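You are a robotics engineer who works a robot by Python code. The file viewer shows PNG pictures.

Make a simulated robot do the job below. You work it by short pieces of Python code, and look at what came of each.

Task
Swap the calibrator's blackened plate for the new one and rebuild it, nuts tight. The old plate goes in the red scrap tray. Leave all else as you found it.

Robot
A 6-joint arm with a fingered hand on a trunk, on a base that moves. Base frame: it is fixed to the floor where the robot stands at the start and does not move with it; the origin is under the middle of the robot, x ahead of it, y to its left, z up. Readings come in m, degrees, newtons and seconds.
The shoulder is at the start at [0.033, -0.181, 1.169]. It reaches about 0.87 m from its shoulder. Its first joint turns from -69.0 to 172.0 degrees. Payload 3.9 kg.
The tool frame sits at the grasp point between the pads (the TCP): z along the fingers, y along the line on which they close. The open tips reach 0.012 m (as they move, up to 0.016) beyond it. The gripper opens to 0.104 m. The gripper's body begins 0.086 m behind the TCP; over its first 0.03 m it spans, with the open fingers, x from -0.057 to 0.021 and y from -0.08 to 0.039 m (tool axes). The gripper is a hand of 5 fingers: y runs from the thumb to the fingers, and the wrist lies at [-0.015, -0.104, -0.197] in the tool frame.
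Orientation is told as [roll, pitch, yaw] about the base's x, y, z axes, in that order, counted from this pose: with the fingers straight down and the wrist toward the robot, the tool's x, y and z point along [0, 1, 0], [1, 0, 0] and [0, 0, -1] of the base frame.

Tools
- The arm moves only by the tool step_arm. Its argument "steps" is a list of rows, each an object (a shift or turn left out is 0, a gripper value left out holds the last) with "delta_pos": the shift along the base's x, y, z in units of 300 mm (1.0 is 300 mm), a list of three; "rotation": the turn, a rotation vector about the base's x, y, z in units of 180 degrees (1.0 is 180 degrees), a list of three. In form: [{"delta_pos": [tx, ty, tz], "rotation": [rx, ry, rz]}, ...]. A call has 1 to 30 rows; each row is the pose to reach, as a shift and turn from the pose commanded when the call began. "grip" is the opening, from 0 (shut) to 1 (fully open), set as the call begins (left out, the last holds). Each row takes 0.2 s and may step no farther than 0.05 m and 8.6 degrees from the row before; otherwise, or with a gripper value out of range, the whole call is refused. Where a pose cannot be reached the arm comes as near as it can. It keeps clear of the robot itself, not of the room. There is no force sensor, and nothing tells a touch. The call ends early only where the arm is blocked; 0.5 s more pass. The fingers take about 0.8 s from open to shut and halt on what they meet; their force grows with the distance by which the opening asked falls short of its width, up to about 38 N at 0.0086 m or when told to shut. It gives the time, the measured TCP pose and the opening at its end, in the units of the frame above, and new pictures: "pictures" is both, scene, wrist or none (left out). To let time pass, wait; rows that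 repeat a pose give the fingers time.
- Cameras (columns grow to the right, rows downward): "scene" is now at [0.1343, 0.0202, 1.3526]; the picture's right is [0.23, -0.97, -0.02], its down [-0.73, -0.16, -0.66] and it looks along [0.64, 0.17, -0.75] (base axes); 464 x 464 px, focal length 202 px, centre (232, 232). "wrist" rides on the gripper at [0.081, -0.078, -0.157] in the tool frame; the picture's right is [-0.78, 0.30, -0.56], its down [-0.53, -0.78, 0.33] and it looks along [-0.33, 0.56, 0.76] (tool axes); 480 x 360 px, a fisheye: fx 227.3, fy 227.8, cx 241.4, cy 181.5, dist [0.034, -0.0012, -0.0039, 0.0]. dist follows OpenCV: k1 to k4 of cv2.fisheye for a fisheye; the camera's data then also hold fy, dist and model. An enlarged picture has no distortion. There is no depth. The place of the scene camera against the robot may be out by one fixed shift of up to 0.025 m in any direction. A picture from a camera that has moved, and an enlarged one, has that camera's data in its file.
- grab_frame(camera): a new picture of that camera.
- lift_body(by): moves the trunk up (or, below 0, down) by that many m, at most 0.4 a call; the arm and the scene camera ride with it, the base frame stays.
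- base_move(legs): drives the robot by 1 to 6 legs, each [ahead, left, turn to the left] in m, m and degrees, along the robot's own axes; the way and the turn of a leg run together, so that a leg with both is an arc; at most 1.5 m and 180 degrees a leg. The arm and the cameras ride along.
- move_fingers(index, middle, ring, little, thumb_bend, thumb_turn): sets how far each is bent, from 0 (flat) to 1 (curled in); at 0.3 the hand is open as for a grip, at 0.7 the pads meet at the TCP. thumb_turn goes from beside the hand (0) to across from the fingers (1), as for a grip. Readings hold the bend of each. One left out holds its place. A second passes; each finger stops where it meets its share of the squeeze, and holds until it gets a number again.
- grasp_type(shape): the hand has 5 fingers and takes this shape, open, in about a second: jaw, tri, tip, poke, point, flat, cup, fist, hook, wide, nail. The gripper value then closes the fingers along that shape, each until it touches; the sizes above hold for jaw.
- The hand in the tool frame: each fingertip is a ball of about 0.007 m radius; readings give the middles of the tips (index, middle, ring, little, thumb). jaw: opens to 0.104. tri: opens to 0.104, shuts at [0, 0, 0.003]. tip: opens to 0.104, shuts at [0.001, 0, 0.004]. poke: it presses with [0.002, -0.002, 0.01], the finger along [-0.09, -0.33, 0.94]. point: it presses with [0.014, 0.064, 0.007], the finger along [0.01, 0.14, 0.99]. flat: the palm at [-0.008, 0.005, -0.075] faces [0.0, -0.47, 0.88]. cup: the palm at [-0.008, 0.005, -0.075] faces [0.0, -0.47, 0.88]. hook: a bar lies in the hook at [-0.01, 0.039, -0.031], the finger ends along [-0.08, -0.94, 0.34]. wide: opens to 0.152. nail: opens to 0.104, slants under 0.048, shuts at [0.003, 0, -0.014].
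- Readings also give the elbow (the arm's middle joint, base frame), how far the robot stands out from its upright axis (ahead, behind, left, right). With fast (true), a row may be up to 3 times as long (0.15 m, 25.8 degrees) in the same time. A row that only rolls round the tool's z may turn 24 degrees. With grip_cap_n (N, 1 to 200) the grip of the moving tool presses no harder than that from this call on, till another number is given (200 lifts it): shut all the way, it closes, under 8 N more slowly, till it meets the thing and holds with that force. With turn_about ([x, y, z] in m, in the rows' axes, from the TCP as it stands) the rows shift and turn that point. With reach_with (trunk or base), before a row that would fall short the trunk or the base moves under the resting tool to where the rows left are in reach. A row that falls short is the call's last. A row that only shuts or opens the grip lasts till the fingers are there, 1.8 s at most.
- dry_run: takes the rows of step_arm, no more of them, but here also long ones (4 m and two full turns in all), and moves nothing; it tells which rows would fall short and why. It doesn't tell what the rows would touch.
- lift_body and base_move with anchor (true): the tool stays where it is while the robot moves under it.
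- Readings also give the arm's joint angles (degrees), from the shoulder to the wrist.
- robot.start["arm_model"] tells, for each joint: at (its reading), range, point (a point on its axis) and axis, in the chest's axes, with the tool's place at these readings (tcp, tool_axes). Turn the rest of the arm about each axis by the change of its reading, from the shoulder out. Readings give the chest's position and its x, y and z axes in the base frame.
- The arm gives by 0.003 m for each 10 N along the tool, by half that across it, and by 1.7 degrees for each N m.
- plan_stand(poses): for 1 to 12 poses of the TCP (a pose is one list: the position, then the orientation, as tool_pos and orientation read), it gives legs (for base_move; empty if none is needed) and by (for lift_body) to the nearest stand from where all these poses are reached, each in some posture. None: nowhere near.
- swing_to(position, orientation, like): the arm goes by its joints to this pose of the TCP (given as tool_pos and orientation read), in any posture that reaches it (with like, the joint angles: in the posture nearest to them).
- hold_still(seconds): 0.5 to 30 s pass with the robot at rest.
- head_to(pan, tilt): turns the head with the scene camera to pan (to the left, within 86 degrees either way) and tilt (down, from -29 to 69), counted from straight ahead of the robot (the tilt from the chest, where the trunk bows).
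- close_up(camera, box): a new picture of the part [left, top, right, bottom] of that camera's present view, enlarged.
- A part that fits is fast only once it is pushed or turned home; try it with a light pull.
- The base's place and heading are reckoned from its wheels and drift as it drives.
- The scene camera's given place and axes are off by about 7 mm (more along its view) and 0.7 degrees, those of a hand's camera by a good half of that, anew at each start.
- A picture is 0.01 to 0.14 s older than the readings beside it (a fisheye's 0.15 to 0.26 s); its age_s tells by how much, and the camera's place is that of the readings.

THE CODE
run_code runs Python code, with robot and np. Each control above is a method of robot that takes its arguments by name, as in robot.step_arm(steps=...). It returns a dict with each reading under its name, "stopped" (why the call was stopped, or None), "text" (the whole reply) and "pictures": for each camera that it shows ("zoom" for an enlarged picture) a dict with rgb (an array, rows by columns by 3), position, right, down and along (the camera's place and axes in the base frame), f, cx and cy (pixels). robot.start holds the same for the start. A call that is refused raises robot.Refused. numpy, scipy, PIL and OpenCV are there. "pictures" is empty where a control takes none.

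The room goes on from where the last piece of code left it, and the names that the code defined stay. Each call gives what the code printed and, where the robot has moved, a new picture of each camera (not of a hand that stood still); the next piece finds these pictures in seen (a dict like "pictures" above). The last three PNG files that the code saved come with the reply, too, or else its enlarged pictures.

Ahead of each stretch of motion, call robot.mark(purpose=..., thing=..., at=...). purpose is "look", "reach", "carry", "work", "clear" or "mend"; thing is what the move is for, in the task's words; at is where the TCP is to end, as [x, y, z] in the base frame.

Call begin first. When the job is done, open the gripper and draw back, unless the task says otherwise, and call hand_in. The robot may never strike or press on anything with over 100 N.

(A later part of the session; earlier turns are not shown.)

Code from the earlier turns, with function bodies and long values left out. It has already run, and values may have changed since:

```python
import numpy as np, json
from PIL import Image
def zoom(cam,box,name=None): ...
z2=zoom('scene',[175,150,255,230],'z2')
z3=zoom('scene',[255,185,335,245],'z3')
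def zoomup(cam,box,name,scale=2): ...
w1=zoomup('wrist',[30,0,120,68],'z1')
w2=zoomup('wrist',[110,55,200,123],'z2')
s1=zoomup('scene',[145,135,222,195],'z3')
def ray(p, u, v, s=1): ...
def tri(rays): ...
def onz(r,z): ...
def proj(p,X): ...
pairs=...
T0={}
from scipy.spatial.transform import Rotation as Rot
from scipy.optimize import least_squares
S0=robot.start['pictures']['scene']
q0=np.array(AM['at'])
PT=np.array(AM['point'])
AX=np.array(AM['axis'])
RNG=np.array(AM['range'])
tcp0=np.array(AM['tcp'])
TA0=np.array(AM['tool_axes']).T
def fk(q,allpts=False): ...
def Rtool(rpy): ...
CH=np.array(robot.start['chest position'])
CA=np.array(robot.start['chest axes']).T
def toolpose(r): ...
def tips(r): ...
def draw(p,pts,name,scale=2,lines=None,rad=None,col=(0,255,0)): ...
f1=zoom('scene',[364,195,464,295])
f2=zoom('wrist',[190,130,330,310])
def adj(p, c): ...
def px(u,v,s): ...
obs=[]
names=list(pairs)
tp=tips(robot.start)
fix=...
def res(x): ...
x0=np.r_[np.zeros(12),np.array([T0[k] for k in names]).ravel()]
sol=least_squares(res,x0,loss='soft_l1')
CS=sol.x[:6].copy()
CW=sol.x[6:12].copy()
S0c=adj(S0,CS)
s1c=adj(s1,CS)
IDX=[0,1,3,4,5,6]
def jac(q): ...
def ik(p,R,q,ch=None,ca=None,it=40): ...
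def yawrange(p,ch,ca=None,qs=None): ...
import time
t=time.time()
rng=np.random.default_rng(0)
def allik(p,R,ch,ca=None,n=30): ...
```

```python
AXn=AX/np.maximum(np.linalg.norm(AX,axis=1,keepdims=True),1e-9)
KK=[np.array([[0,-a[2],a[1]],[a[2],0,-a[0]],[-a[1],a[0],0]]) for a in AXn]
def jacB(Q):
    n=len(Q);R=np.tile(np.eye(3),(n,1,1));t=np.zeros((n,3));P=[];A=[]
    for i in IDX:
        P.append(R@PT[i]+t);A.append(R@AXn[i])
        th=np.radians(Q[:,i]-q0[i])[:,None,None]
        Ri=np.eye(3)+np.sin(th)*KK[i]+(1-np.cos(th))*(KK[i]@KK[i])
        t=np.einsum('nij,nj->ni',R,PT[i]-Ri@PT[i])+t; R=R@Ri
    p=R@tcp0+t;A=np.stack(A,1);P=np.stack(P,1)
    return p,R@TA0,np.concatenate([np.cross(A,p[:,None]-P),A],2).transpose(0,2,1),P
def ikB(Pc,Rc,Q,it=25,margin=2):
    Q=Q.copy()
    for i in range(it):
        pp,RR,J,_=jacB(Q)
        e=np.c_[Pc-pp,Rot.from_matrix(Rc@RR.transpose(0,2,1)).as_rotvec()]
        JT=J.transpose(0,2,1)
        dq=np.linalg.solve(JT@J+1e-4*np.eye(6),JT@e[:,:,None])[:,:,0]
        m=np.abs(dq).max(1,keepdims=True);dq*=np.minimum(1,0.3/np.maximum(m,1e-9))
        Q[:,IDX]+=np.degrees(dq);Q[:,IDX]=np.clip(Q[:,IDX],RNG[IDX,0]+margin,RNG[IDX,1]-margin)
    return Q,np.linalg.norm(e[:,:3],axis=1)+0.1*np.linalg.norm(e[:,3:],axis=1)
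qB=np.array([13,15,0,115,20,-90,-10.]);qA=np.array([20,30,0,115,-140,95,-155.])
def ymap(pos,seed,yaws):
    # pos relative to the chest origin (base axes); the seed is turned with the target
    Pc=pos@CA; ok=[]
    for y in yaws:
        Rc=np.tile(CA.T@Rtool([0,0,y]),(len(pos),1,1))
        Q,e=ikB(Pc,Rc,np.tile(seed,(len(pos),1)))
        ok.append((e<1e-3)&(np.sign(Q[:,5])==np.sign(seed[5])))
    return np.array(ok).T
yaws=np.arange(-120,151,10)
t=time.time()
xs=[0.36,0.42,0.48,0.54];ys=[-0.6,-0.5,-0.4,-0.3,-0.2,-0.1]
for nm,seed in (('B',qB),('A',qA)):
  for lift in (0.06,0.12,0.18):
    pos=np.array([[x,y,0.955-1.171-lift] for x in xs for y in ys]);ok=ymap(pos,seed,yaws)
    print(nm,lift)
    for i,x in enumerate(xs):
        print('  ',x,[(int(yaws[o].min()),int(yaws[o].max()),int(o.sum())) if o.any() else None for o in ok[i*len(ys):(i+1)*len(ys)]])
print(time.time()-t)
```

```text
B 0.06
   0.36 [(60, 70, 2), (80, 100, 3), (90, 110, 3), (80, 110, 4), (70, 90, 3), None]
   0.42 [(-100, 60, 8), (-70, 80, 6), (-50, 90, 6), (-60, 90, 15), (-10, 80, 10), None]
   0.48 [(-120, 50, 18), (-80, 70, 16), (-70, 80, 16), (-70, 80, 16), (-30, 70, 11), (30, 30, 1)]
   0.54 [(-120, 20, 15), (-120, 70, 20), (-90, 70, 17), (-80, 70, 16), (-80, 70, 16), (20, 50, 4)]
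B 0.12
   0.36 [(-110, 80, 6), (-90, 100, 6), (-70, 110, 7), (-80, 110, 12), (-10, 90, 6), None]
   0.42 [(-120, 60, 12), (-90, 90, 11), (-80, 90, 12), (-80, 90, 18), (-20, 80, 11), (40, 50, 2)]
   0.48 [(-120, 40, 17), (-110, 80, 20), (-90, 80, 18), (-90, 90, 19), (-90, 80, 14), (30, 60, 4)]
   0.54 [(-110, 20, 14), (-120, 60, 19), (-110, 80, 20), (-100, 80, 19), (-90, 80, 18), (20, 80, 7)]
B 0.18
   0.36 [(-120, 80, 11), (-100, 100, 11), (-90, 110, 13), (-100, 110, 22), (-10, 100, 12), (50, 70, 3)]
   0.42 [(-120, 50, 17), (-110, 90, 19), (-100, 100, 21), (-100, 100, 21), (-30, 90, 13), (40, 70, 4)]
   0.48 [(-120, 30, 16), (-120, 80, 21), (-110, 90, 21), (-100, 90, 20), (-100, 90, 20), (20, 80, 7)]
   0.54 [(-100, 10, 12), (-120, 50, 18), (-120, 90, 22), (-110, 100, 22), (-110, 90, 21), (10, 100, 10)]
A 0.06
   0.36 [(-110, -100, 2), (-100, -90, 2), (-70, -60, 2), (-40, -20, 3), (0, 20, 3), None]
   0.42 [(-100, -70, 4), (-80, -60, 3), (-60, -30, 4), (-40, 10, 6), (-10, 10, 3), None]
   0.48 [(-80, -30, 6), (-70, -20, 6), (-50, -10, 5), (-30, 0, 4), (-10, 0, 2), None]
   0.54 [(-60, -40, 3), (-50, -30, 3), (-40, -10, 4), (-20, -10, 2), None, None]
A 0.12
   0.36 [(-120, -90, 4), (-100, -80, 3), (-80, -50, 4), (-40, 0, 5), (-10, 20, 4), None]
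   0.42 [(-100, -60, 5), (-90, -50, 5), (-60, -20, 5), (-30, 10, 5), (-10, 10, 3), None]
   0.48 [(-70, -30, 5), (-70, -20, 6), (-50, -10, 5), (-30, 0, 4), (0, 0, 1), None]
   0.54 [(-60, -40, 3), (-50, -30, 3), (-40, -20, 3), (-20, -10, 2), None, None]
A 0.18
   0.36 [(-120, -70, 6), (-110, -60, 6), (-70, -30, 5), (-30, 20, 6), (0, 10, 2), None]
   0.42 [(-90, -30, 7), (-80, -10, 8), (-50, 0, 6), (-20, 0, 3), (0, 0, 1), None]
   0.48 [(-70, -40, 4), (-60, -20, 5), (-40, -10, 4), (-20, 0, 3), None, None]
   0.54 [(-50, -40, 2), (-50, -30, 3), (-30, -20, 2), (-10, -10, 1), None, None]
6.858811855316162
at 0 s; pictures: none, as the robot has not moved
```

```python
def stand_ch(bx,by,h,lift):
    Rz=Rot.from_euler('z',h,degrees=True).as_matrix()
    return np.array([bx,by,0])+Rz@np.array([0,-0.003,1.171+lift]),Rz@CA
def okposes(P,RPY,ch,ca,seed=qB):
    Pc=(np.array(P)-ch)@ca;Rc=np.array([ca.T@Rtool(r) for r in RPY])
    Q,e=ikB(Pc,Rc,np.tile(seed,(len(P),1)),it=30,margin=3)
    return (e<1e-3)&(Q[:,5]<0),Q
def rngstr(o,yaws):
    return ''.join('#' if k else '.' for k in o)
yaws=np.arange(-120,121,10)
print(' '*22+''.join('0' if y==0 else ('|' if y%90==0 else ' ') for y in yaws))
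for st in [(0.20,0.55,0,0.12),(0.22,0.52,0,0.12),(0.20,0.46,10,0.12),(0.22,0.55,0,0.15)]:
    ch,ca=stand_ch(*st);print(st)
    for n,P in {'nutL':[0.696,0.298,0.953],'nutR':[0.691,0.203,0.953],'aboveL':[0.696,0.298,1.0],'new':[0.683,-0.057,0.815],'t1':[0.57,0.38,0.80],'t2':[0.57,0.25,0.80],'t3':[0.57,0.10,0.80],'t3hi':[0.57,0.10,0.99],'t2hi':[0.57,0.25,0.99],'t4':[0.68,0.08,0.80],'t5':[0.68,0.42,0.80],'tray':[0.935,0.49,0.805]}.items():
        o,Q=okposes([P]*len(yaws),[[0,0,y] for y in yaws],ch,ca)
        print('   %-18s'%n,rngstr(o,yaws),Q[12].round(0) if o[12] else '')
```

```text
|        0        |   
(0.2, 0.55, 0, 0.12)
   nutL               ...##################.... [ 18.   7.   0. 118.   6. -93.   3.]
   nutR               ...##################.... [ 12.  33.   0. 116.  28. -83.  14.]
   aboveL             ....################..... [  23.    7.    0.  121.    7. -102.    4.]
   new                .#############........... [ 25.  47.   0.  53.  63. -52. -34.]
   t1                 ...........############.. [-13. -16.   0. 119. -10. -64.  -8.]
   t2                 ########################. [-16.  20.   0. 118.  12. -59.  11.]
   t3                 ########################. [-24.  54.   0. 105.  35. -35.  21.]
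   t3hi               .....#..............###.. 
   t2hi               ......####.........####.. 
   t4                 ####################..... [  7.  39.   0.  85.  41. -51.  -4.]
   t5                 ............############. [  6. -18.   0.  99. -16. -63.  -3.]
   tray               ......................... 
(0.22, 0.52, 0, 0.12)
   nutL               ...##################.... [ 15.  -1.   0. 122.  -1. -95.  -1.]
   nutR               ....##################... [ 10.  28.   0. 122.  23. -87.  14.]
   aboveL             ....#..#############..... [  21.   -2.    0.  125.   -2. -104.   -1.]
   new                ################......... [ 12.  50.   0.  69.  62. -48. -21.]
   t1                 .............##########.. 
   t2                 ########################. [-19.  13.   0. 122.   7. -61.   8.]
   t3                 ########################. [-29.  52.   0. 110.  27. -35.  28.]
   t3hi               .....................###. 
   t2hi               ....#####...........####. 
   t4                 ######################... [  1.  38.   0.  93.  37. -52.   2.]
   t5                 ..............##########. 
   tray               ......................... 
(0.2, 0.46, 10, 0.12)
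   nutL               ....##################... [ 13.   0.   0. 124.  -6. -95.   8.]
   nutR               .....##################.. [  2.  35.   0. 127.  21. -85.  29.]
   aboveL             .....#################... [  19.    0.    0.  127.   -6. -105.    7.]
   new                ###################...... [-16.  63.   0.  84.  60. -30.   8.]
   t1                 ..............##########. 
   t2                 .######################## [-22.   8.   0. 124.  -3. -60.  17.]
   t3                 ..####################### [-42.  57.   0. 113.   3. -32.  61.]
   t3hi               ......................... 
   t2hi               .....####.............### 
   t4                 ######################### [-13.  45.   0. 101.  28. -45.  25.]
   t5                 ..............########### 
   tray               ......................... 
(0.22, 0.55, 0, 0.15)
   nutL               ...##################.... [ 11.   7.   0. 119.   6. -89.   3.]
   nutR               ...###################... [  6.  34.   0. 117.  27. -77.  15.]
   aboveL             ....#################.... [ 16.   8.   0. 124.   7. -98.   4.]
   new                .#############........... [ 23.  46.   0.  51.  66. -48. -37.]
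   t1                 ...........#############. [-17. -15.   0. 116.  -9. -57.  -8.]
   t2                 ########################. [-20.  19.   0. 115.  11. -53.  10.]
   t3                 ######################### [-25.  50.   0. 102.  34. -32.  18.]
   t3hi               .....#...............###. 
   t2hi               ....#####...........####. 
   t4                 ####################..... [  4.  38.   0.  83.  42. -47.  -6.]
   t5                 ............############# [  2. -18.   0.  98. -16. -58.  -3.]
   tray               .........................
at 0 s; pictures: none, as the robot has not moved
```

```python
def show(r,keys=None):
    print(r['text'] if keys is None else {k:r.get(k) for k in keys})
r=robot.plan_stand(poses=[[0.696,0.298,0.953,0,0,-80],[0.696,0.298,0.953,0,0,70],[0.691,0.203,0.953,0,0,-80],[0.691,0.203,0.953,0,0,70],[0.683,-0.057,0.815,0,0,0],[0.693,0.25,1.0,0,0,0]]);show(r)
r=robot.plan_stand(poses=[[0.696,0.298,0.953,0,0,-60],[0.696,0.298,0.953,0,0,60],[0.691,0.203,0.953,0,0,-60],[0.691,0.203,0.953,0,0,60],[0.683,-0.057,0.815,0,0,0],[0.693,0.25,1.0,0,0,0],[0.945,0.50,0.81,0,0,20]]);show(r)
r=robot.plan_stand(poses=[[0.745,-0.06,0.81,0,0,20]]);show(r)
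r=robot.dry_run(steps=[{'delta_pos':[(0.745-0.3825)/0.3,(-0.06+0.2472)/0.3,(0.81-1.0643)/0.3],'rotation':[0,0,20/180]}]);show(r)
r=robot.dry_run(steps=[{'delta_pos':[(0.49-0.3825)/0.3,(-0.30+0.2472)/0.3,(0.9-1.0643)/0.3],'rotation':[0,0,0]}]);show(r)
```

```text
legs: [[0.15, 0.45, 0.0], [0.0, 0.0, 15.0]]
by: 0.1
legs: None
by: None
legs: [[0.075, 0.0, 0.0]]
by: -0.1
would fall short: row 1 (row 1: joint 5 at its end (1 is at the shoulder); short by 0.445 m and 19.0 degrees; the last pose is in reach with the trunk moved by -0.1 m; with reach_with the robot looks for a place from which the rows are in reach)
fingertips at the last pose, as now bent (base frame): [[0.797, -0.034, 0.81], [0.803, -0.049, 0.809], [0.809, -0.065, 0.813], [0.813, -0.08, 0.832], [0.689, -0.079, 0.811]]
every row is in reach
fingertips at the last pose, as now bent (base frame): [[0.547, -0.293, 0.9], [0.548, -0.31, 0.899], [0.548, -0.327, 0.903], [0.546, -0.342, 0.922], [0.43, -0.299, 0.901]]
at 0 s; pictures: scene, wrist
```

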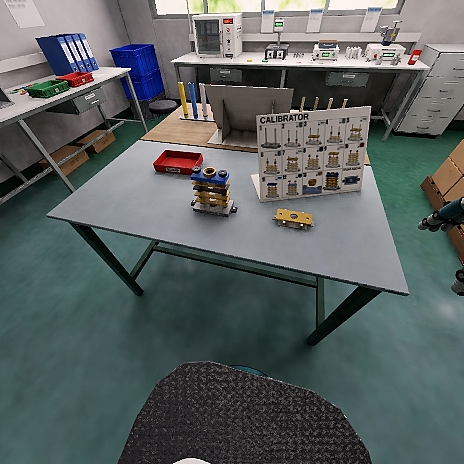

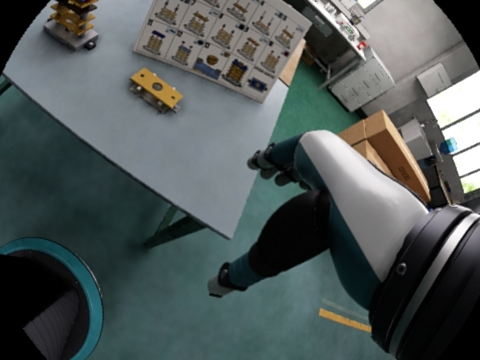

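```python
robot.mark(purpose='reach',thing='calibrator',at=[0.59,0.303,1.184])
r=robot.lift_body(by=0.12);show(r)
r=robot.base_move(legs=[[0.21,0.55,0.0]]);show(r)
r=robot.head_to(pan=-32,tilt=48);show(r)
last=r
```

```text
time: 2.0
tool_pos: [0.3822, -0.2505, 1.1839]
orientation: [0.2, -0.3, 0.1]
gripper_width: 0.1035
shape: jaw
bend: [0.3, 0.3, 0.3, 0.3, 0.3, 0.97]
fingertips: [[0.0057, 0.058, 0.0027], [-0.011, 0.0595, 0.0041], [-0.0276, 0.0591, 0.0002], [-0.0436, 0.0568, -0.0189], [-0.0001, -0.0589, 0.0016]]
joint angles: [41.9, 50.8, 0.0, 127.3, -120.6, 115.8, -148.4]
elbow: [0.1727, -0.4337, 1.1514]
trunk travel left (down, up): [-0.396, 0.061]
robot x, y, heading: [-0.0043, 0.0001, 0.2]
stands out: [0.458, 0.284, 0.284, 0.522]
chest position: [-0.0263, -0.0045, 1.2911]
chest axes: [[0.9999, 0.0, -0.0118], [0.0, 1.0, 0.0034], [0.0118, -0.0034, 0.9999]]
head pan, tilt: [13.4, 43.8]
time: 5.9
tool_pos: [0.5905, 0.2982, 1.1851]
orientation: [0.1, -0.3, -0.8]
gripper_width: 0.1035
shape: jaw
bend: [0.3, 0.3, 0.3, 0.3, 0.3, 0.97]
fingertips: [[0.0057, 0.058, 0.0027], [-0.011, 0.0595, 0.0041], [-0.0276, 0.0591, 0.0002], [-0.0436, 0.0568, -0.0189], [-0.0001, -0.0589, 0.0016]]
joint angles: [42.1, 50.6, 0.0, 127.3, -120.7, 116.1, -148.5]
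elbow: [0.3801, 0.1139, 1.153]
trunk travel left (down, up): [-0.395, 0.062]
robot x, y, heading: [0.2118, 0.5517, -0.8]
stands out: [0.458, 0.307, 0.284, 0.52]
chest position: [0.1867, 0.5508, 1.2918]
chest axes: [[0.9998, -0.016, -0.0122], [0.0161, 0.9999, 0.0026], [0.0121, -0.0028, 0.9999]]
head pan, tilt: [13.4, 43.8]
time: 7.4
tool_pos: [0.5902, 0.2974, 1.1848]
orientation: [0.1, -0.3, -0.8]
gripper_width: 0.1035
shape: jaw
bend: [0.3, 0.3, 0.3, 0.3, 0.3, 0.97]
fingertips: [[0.0057, 0.058, 0.0027], [-0.011, 0.0595, 0.0041], [-0.0276, 0.0591, 0.0002], [-0.0436, 0.0568, -0.0189], [-0.0001, -0.0589, 0.0016]]
joint angles: [42.1, 50.7, 0.0, 127.3, -120.6, 116.0, -148.4]
elbow: [0.3767, 0.1129, 1.1579]
trunk travel left (down, up): [-0.395, 0.062]
robot x, y, heading: [0.2118, 0.5516, -0.8]
stands out: [0.458, 0.307, 0.284, 0.521]
chest position: [0.1861, 0.549, 1.2926]
chest axes: [[0.9998, -0.0161, -0.0119], [0.0161, 0.9999, 0.0033], [0.0118, -0.0035, 0.9999]]
head pan, tilt: [-31.9, 48.0]
at 7 s; pictures: scene, wrist
```

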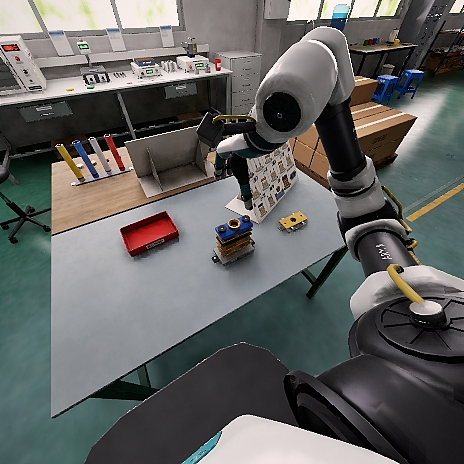

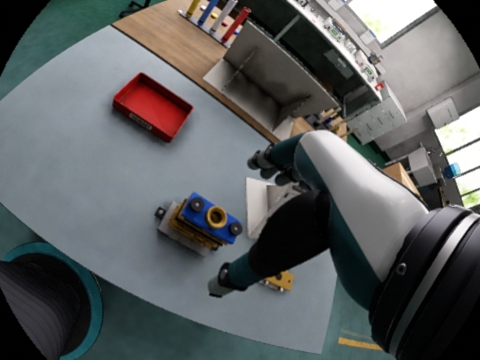

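```python
import pickle
DB={}
def zat(cam,X,size=None,name=None,base=None,scale=2,key=None):
    # close-up centred on the world point X
    p=(base or cur[cam]); uv=proj(adj(p,CS if cam=='scene' else CW),X)[0]
    size=size or (78 if cam=='scene' else 80)
    W,H=(464,464) if cam=='scene' else (480,360)
    l=int(round(np.clip(uv[0]-size/2,0,W-size)));t=int(round(np.clip(uv[1]-size/2,0,H-size)))
    r=robot.close_up(camera=cam,box=[l,t,l+size,t+size]);z=r['pictures']['zoom'];z['cam']=cam
    z['tool']=(np.array(last['tool_pos']),np.array(last['orientation']))
    if name:
        im=Image.fromarray(z['rgb']); im.resize((im.width*scale,im.height*scale),Image.LANCZOS).save(name+'.png')
    if key: DB[key]=z
    return z
cur=dict(seen)
a=zat('scene',[0.693,0.25,0.88],name='z1',key='s1')
a=zat('wrist',[0.693,0.25,0.90],size=100,name='z2',key='w1')
a=zat('scene',[0.683,-0.057,0.81],name='z3',key='s1n')
for k in DB: print(k,{a:b for a,b in DB[k].items() if a!='rgb'})
```

```text
s1 {'position': array([0.293 , 0.4938, 1.4756]), 'right': array([-0.5427, -0.8399,  0.0035]), 'down': array([-0.6316,  0.4053, -0.6609]), 'along': array([ 0.5537, -0.3609, -0.7504]), 'f': 1200.7, 'cx': 243.9, 'cy': 202.3, 'age_s': 0.044, 'cam': 'scene', 'tool': (array([0.5902, 0.2974, 1.1848]), array([ 0.1, -0.3, -0.8]))}
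w1 {'position': array([0.5121, 0.3799, 1.3417]), 'right': array([ 0.2794, -0.785 ,  0.5529]), 'down': array([-0.7834, -0.5193, -0.3414]), 'along': array([ 0.5551, -0.3378, -0.7601]), 'f': 997.1, 'cx': 440.7, 'cy': 72.3, 'age_s': 0.182, 'cam': 'wrist', 'tool': (array([0.5902, 0.2974, 1.1848]), array([ 0.1, -0.3, -0.8]))}
s1n {'position': array([0.293 , 0.4938, 1.4756]), 'right': array([-0.5427, -0.8399,  0.0035]), 'down': array([-0.6316,  0.4053, -0.6609]), 'along': array([ 0.5537, -0.3609, -0.7504]), 'f': 1200.7, 'cx': -113.0, 'cy': 303.4, 'age_s': 0.044, 'cam': 'scene', 'tool': (array([0.5902, 0.2974, 1.1848]), array([ 0.1, -0.3, -0.8]))}
at 7 s; pictures: z1.png, z2.png, z3.png
```

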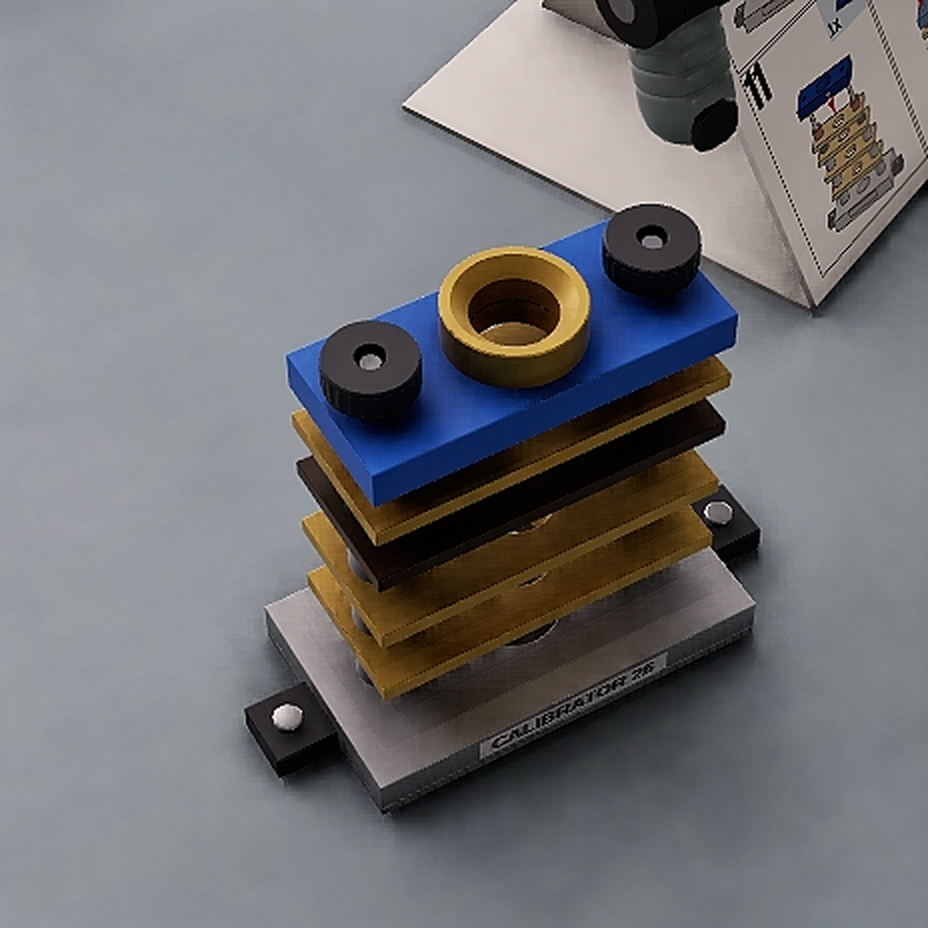

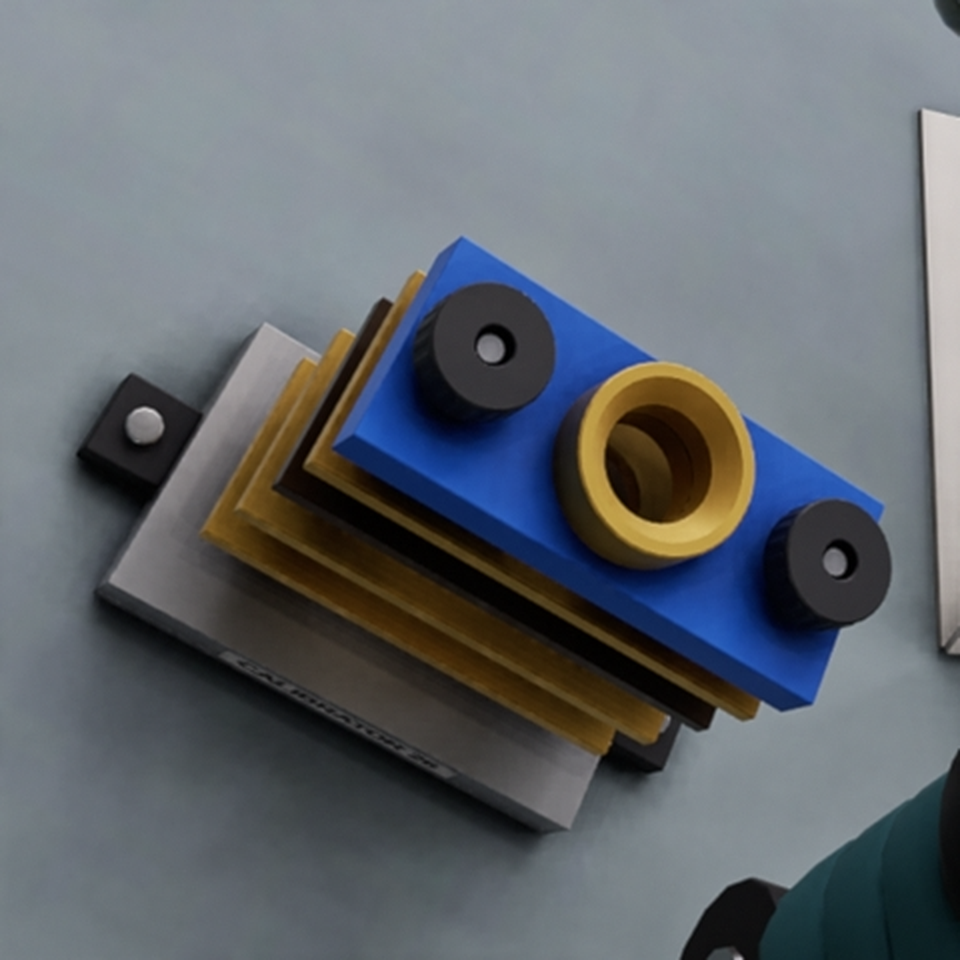

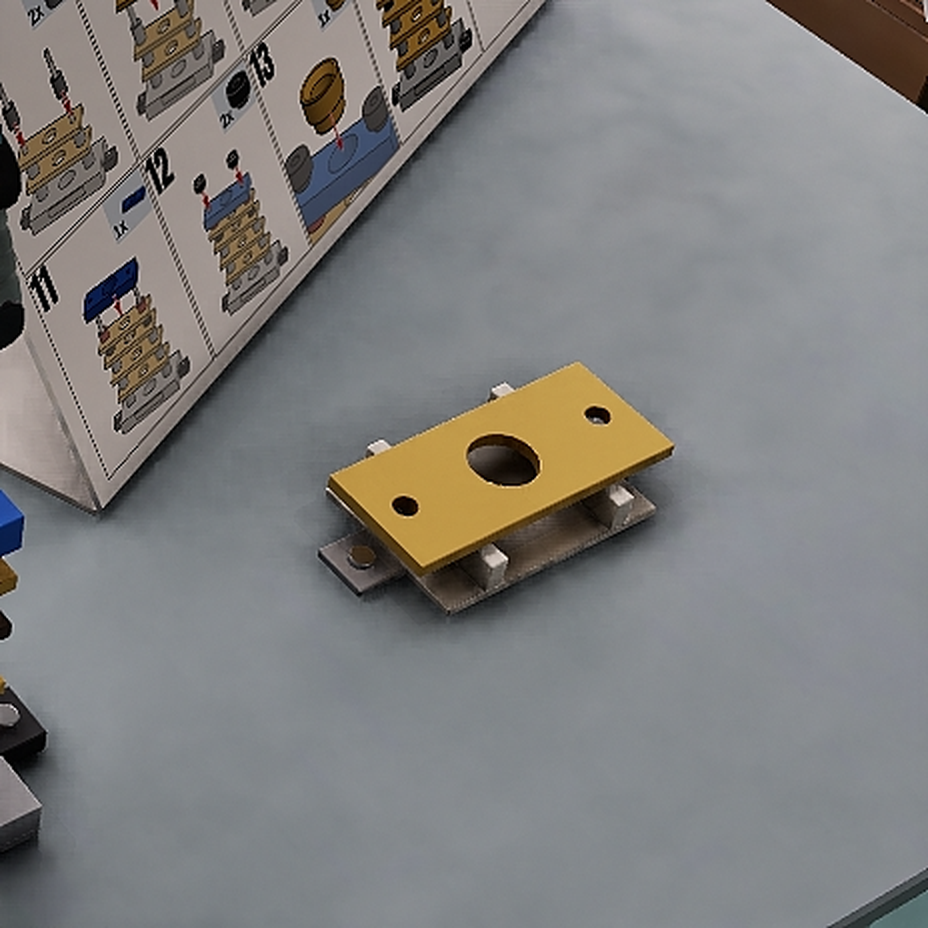

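```python
import cv2
from scipy.ndimage import map_coordinates, gaussian_filter
def Rz(a): 
    a=np.radians(a);return np.array([[np.cos(a),-np.sin(a),0],[np.sin(a),np.cos(a),0],[0,0,1]])
class P(dict):
    __getattr__=dict.__getitem__
def fitp(par,free,fun,sig=None,loss='soft_l1',**kw):
    # par: dict of floats/arrays; free: names; sig: prior widths about the start values
    sh={k:np.shape(par[k]) for k in free};x0=np.concatenate([np.ravel(par[k]) for k in free]).astype(float)
    def un(x):
        q=P(par);i=0
        for k in free:
            n=int(np.prod(sh[k])) if sh[k] else 1
            q[k]=x[i:i+n].reshape(sh[k]) if sh[k] else float(x[i]);i+=n
        return q
    def f(x):
        q=un(x);r=[np.ravel(fun(q))]
        for k,(m,s) in (sig or {}).items(): r.append(np.ravel((np.array(q[k])-m)/s))
        return np.concatenate(r)
    s=least_squares(f,x0,loss=loss,x_scale='jac',**kw);return un(s.x),s
M=P(cx=0.693,cy=0.25,yaw=-2.,zt=0.79,Lb=0.145,Wb=0.082,hb=0.015,L=0.124,W=0.053,t=0.005,z1=0.047,z2=0.074,z3=0.103,z4=0.125,zb=0.151,tb=0.014,d=0.094,zn=0.168,zc=0.168,ds=0.17,hs=0.011,
    nx=0.683,ny=-0.057,nyaw=-2.,nz=0.025,cs=CS.copy(),cw=CW.copy(),od=np.zeros(3))
def W_(m,l): return np.array([m.cx,m.cy,m.zt])+np.array(l)@Rz(m.yaw).T
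def corner(k,L,W): return [(-W/2 if k[0]=='F' else W/2),(L/2 if k[1]=='L' else -L/2)]
def pt(m,n):
    a,k=n.split('_')
    if a=='new':
        l=corner(k,m.L,m.W) if k[0] in 'FB' else [0,{'hL':m.d/2,'hR':-m.d/2,'hC':0}[k]]
        return np.array([m.nx,m.ny,m.zt+m.nz])+Rz(m.nyaw)@np.r_[l,0]
    s={'L':1,'R':-1,'C':0}.get(k)
    if a=='nut': return W_(m,[0,s*m.d/2,m.zn])
    if a=='cup': return W_(m,[0,0,m.zc])
    if a=='screw': return W_(m,[0,s*m.ds/2,m.hs])
    if a=='base': return W_(m,corner(k,m.Lb,m.Wb)+[m.hb])
    if a=='base0': return W_(m,corner(k,m.Lb,m.Wb)+[0])
    z={'blue':m.zb,'blue0':m.zb-m.tb,'p1':m.z1,'p2':m.z2,'p3':m.z3,'p4':m.z4}[a]
    return W_(m,corner(k,m.L,m.W)+[z])
for p_,c_ in ((z2,'scene'),(z3,'scene'),(w1,'wrist'),(w2,'wrist'),(f1,'scene'),(f2,'wrist')): p_['cam']=c_
picks=[(DB['s1'],2,0,dict(blue_BL=(287,355),blue_FL=(371,474),blue_FR=(738,315),blue0_FL=(376,507),blue0_FR=(735,346),nut_L=(370,356),nut_R=(651,236),cup_C=(514,302),base_BL=(264,608),base_FL=(382,789),base_FR=(755,602),base0_FL=(385,812),base0_FR=(752,626),p4_BL=(292,415),p4_FL=(378,534),p4_FR=(731,376),p3_BL=(297,461),p3_FL=(381,580),p3_FR=(725,421),p2_BL=(301,519),p2_FL=(385,636),p2_FR=(719,479),p1_BL=(306,574),p1_FL=(388,690),p1_FR=(713,535),screw_L=(287,715),screw_R=(717,511))),
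(DB['w1'],2,0,dict(blue_BL=(462,236),blue_FL=(352,434),blue_FR=(811,704),blue_BR=(884,504),blue0_FL=(333,446),blue0_FR=(782,712),nut_L=(495,344),nut_R=(840,562),cup_C=(667,462),base_BL=(265,322),base_FL=(105,582),base_FR=(569,827),screw_L=(145,425),p4_FL=(311,463),p4_BL=(419,271),p3_FL=(279,484),p3_BL=(385,298),p2_FL=(241,509),p2_BL=(345,329),p1_FL=(208,529),p1_BL=(307,359))),
(DB['s1n'],2,0,dict(new_BL=(329,475),new_BR=(579,362),new_FR=(675,445),new_FL=(423,567),new_hL=(405,505),new_hR=(597,415),new_hC=(503,460))),
(z2,1,1,dict(nut_L=(124,104),nut_R=(276,127),blue_FL=(89,152),blue_FR=(289,183),blue_BR=(314,131),base_FL=(103,337),base_FR=(310,374),base_BR=(342,292),screw_R=(343,338),screw_L=(110,298),p4_FR=(292,222),p3_FR=(294,252),p2_FR=(296,289),p1_FR=(298,323),cup_C=(200,120))),
(w1,2,1,dict(nut_L=(403,220),nut_R=(651,446),blue_FL=(312,235),blue_FR=(647,523),blue_BR=(741,521),base_FL=(426,616),base_FR=(703,824),base_BR=(806,789),screw_R=(779,825),p4_FR=(660,594),p3_FR=(673,644),p2_FR=(685,703),p1_FR=(694,754))),
(z3,1,1,dict(new_BL=(132,195),new_BR=(329,226),new_FL=(121,251),new_hL=(149,226),new_hR=(304,252))),
(w2,2,1,dict(new_BL=(414,304),new_BR=(806,621),new_FR=(708,725),new_FL=(286,400),new_hL=(403,387),new_hR=(717,634)))]
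def cam(m,p): return adj(p,m.cs if p['cam']=='scene' else m.cw)
def f_picks(m):
    r=[]
    for p,s,old,d in picks:
        X=np.array([pt(m,n) for n in d])
        if old: X=(X-[0.21,0.55,0])@Rz(m.od[2]).T+[0.21+m.od[0],0.55+m.od[1],0]
        r.append((proj(cam(m,p),X)-np.array(list(d.values()))/s).ravel())
    for ci,p,uv,X in fix: r.append((proj(cam(m,p),X)[0]-uv)/4)
    return np.concatenate(r)
sig={'cs':(0,np.r_[[0.015]*3,[0.01]*3]),'cw':(0,np.r_[[0.003]*3,[0.006]*3]),'od':(0,np.array([0.01,0.01,1]))}
M,s=fitp(M,[k for k in M if k!='t'],f_picks,sig);print(s.cost,len(s.fun))
for k,v in M.items(): print(k,np.round(v,4),end='; ')
```

```text
41.38416768597466 219
cx 0.6804; cy 0.2355; yaw -3.138; zt 0.8021; Lb 0.1406; Wb 0.0802; hb 0.0132; L 0.12; W 0.0518; t 0.005; z1 0.0417; z2 0.0698; z3 0.0979; z4 0.1193; zb 0.146; tb 0.0131; d 0.0924; zn 0.1626; zc 0.1598; ds 0.165; hs 0.0107; nx 0.6629; ny -0.0656; nyaw -3.3628; nz 0.0218; cs [-0.0065  0.0109  0.0132 -0.0125  0.0053  0.0092]; cw [-0.0021 -0.0003 -0.0009 -0.0122 -0.001   0.0092]; od [ 0.0067 -0.0003  0.4884];
at 7 s; pictures: none, as the robot has not moved
```

```python
def chest(r=None):
    r=r or last; ca=np.array(r['chest axes']).T;U,_,Vt=np.linalg.svd(ca);return np.array(r['chest position']),U@Vt
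ch,ca=chest()
for z in (1.02,1.04,1.06,1.08):
  for x in (0.68,0.70):
    q,e=ik(np.array([x,0.2355,z]),Rtool([0,0,-3]),qB,ch,ca);print(x,z,q.round(1),round(e,5))
qt,e=ik(np.array([0.68,0.2355,1.05]),Rtool([0,0,-3]),qB,ch,ca)
qa=np.array(last['joint angles'])
for s_ in np.linspace(0,1,11):
    p,R,pts=fk(qa+(qt-qa)*s_,True);print(round(s_,1),(ca@p+ch).round(3),'elbow',(ca@pts[3]+ch).round(3),'wrist',(ca@pts[5]+ch).round(3),'z',(ca@R[:,2]).round(2))
```

```text
0.68 1.02 [ 18.1  23.2   0.  121.   20.8 -99.5  13.3] 0.0
0.7 1.02 [ 21.6  20.5   0.  116.4  18.6 -99.   10.5] 0.0
0.68 1.04 [  20.6   23.8    0.   122.    22.  -102.7   14. ] 0.0
0.7 1.04 [  24.    20.9    0.   117.3   19.5 -102.2   11. ] 0.0
0.68 1.06 [  23.3   24.4    0.   122.8   23.3 -106.    14.7] 0.0
0.7 1.06 [  26.7   21.3    0.   118.    20.4 -105.4   11.5] 0.0
0.68 1.08 [  26.2   24.7    0.   123.3   24.4 -109.2   15.3] 0.0
0.7 1.08 [  29.5   21.6    0.   118.5   21.2 -108.6   11.9] 0.0
0.0 [0.589 0.301 1.187] elbow [0.379 0.112 1.156] wrist [0.483 0.287 1.384] z [ 0.01  0.   -1.  ]
0.1 [0.596 0.402 1.23 ] elbow [0.382 0.122 1.141] wrist [0.479 0.285 1.38 ] z [ 0.08  0.5  -0.86]
0.2 [0.573 0.471 1.315] elbow [0.383 0.133 1.127] wrist [0.478 0.279 1.377] z [-0.03  0.9  -0.44]
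0.3 [0.545 0.478 1.422] elbow [0.383 0.144 1.112] wrist [0.48  0.27  1.373] z [-0.19  0.97  0.17]
0.4 [0.543 0.417 1.514] elbow [0.383 0.155 1.098] wrist [0.486 0.258 1.366] z [-0.22  0.64  0.74]
0.5 [0.58  0.314 1.553] elbow [0.381 0.167 1.084] wrist [0.496 0.247 1.357] z [-0.03  0.06  1.  ]
0.6 [0.645 0.211 1.519] elbow [0.378 0.18  1.071] wrist [0.51  0.236 1.343] z [ 0.3  -0.49  0.82]
0.7 [0.711 0.146 1.419] elbow [0.374 0.193 1.058] wrist [0.525 0.227 1.325] z [ 0.58 -0.76  0.29]
0.8 [0.748 0.137 1.282] elbow [0.37  0.206 1.045] wrist [0.542 0.222 1.302] z [ 0.64 -0.68 -0.35]
0.9 [0.737 0.175 1.149] elbow [0.364 0.22  1.034] wrist [0.559 0.221 1.276] z [ 0.42 -0.36 -0.83]
1.0 [0.68  0.235 1.05 ] elbow [0.357 0.234 1.023] wrist [0.575 0.226 1.247] z [-0.  0. -1.]
at 7 s; pictures: none, as the robot has not moved
```

```python
robot.mark(purpose='reach',thing='brass cup on the calibrator',at=[0.68,0.2355,1.05])
try:
    r=robot.swing_to(position=[0.68,0.2355,1.05],orientation=[0,0,-3],like=qt.round(1).tolist());show(r);last=r
except robot.Refused as e: print('refused',e)
```

```text
time: 17.0
tool_pos: [0.6802, 0.2355, 1.0496]
orientation: [-0.2, 0.0, -3.1]
gripper_width: 0.1039
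shape: jaw
bend: [0.3, 0.3, 0.3, 0.3, 0.3, 0.97]
fingertips: [[0.0057, 0.058, 0.0027], [-0.011, 0.0595, 0.0041], [-0.0276, 0.0591, 0.0002], [-0.0436, 0.0568, -0.0189], [-0.0001, -0.0589, 0.0016]]
joint angles: [22.4, 23.1, 0.0, 122.8, 21.5, -105.4, 13.9]
elbow: [0.3602, 0.2395, 1.0223]
trunk travel left (down, up): [-0.395, 0.062]
robot x, y, heading: [0.2118, 0.5516, -0.8]
stands out: [0.549, 0.307, 0.284, 0.381]
chest position: [0.1862, 0.5495, 1.2926]
chest axes: [[0.9998, -0.0161, -0.012], [0.0161, 0.9999, 0.0029], [0.0119, -0.003, 0.9999]]
head pan, tilt: [-32.0, 48.0]
at 17 s; pictures: scene, wrist
```

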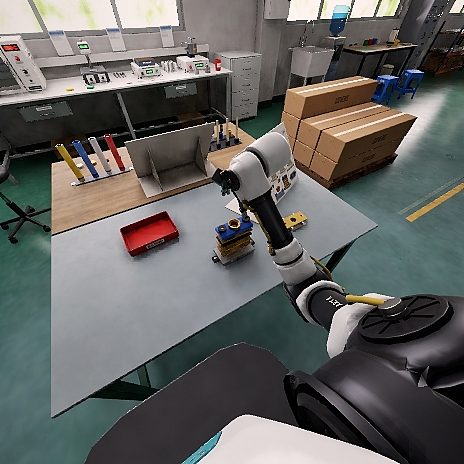

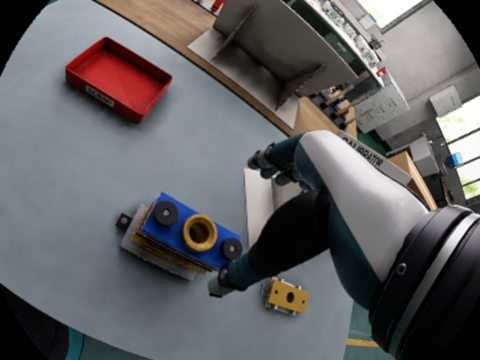

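```python
CS=M.cs;CW=M.cw
r=robot.grasp_type(shape='tri');show(r);last=r
def refresh():
    global cur
    cur={c:robot.grab_frame(camera=c)['pictures'][c] for c in ('scene','wrist')}
refresh()
a=zat('wrist',[0.68,0.2355,0.92],size=140,name='z1',key='w2')
a=zat('wrist',[0.663,-0.066,0.82],size=80,name='z2',key='w2n')
a=zat('scene',[0.68,0.2355,1.05],size=90,name='z3',key='s2')
```

```text
time: 17.9
tool_pos: [0.6802, 0.2354, 1.0495]
orientation: [-0.2, 0.0, -3.2]
gripper_width: 0.1021
shape: tri
bend: [0.31, 0.3, 0.92, 0.92, 0.3, 0.97]
fingertips: [[0.0075, 0.058, 0.0026], [-0.0088, 0.0598, 0.0042], [-0.0255, -0.0081, -0.0511], [-0.0355, -0.0087, -0.0562], [-0.0001, -0.0589, 0.0016]]
joint angles: [22.4, 23.1, 0.0, 122.8, 21.4, -105.5, 13.9]
elbow: [0.3602, 0.2395, 1.0223]
trunk travel left (down, up): [-0.395, 0.062]
robot x, y, heading: [0.2118, 0.5516, -0.8]
stands out: [0.549, 0.307, 0.284, 0.381]
chest position: [0.1858, 0.5503, 1.2927]
chest axes: [[0.9998, -0.0161, -0.012], [0.0161, 0.9999, 0.0028], [0.012, -0.003, 0.9999]]
head pan, tilt: [-32.0, 48.0]
at 18 s; pictures: scene, wrist, z1.png, z2.png, z3.png
```

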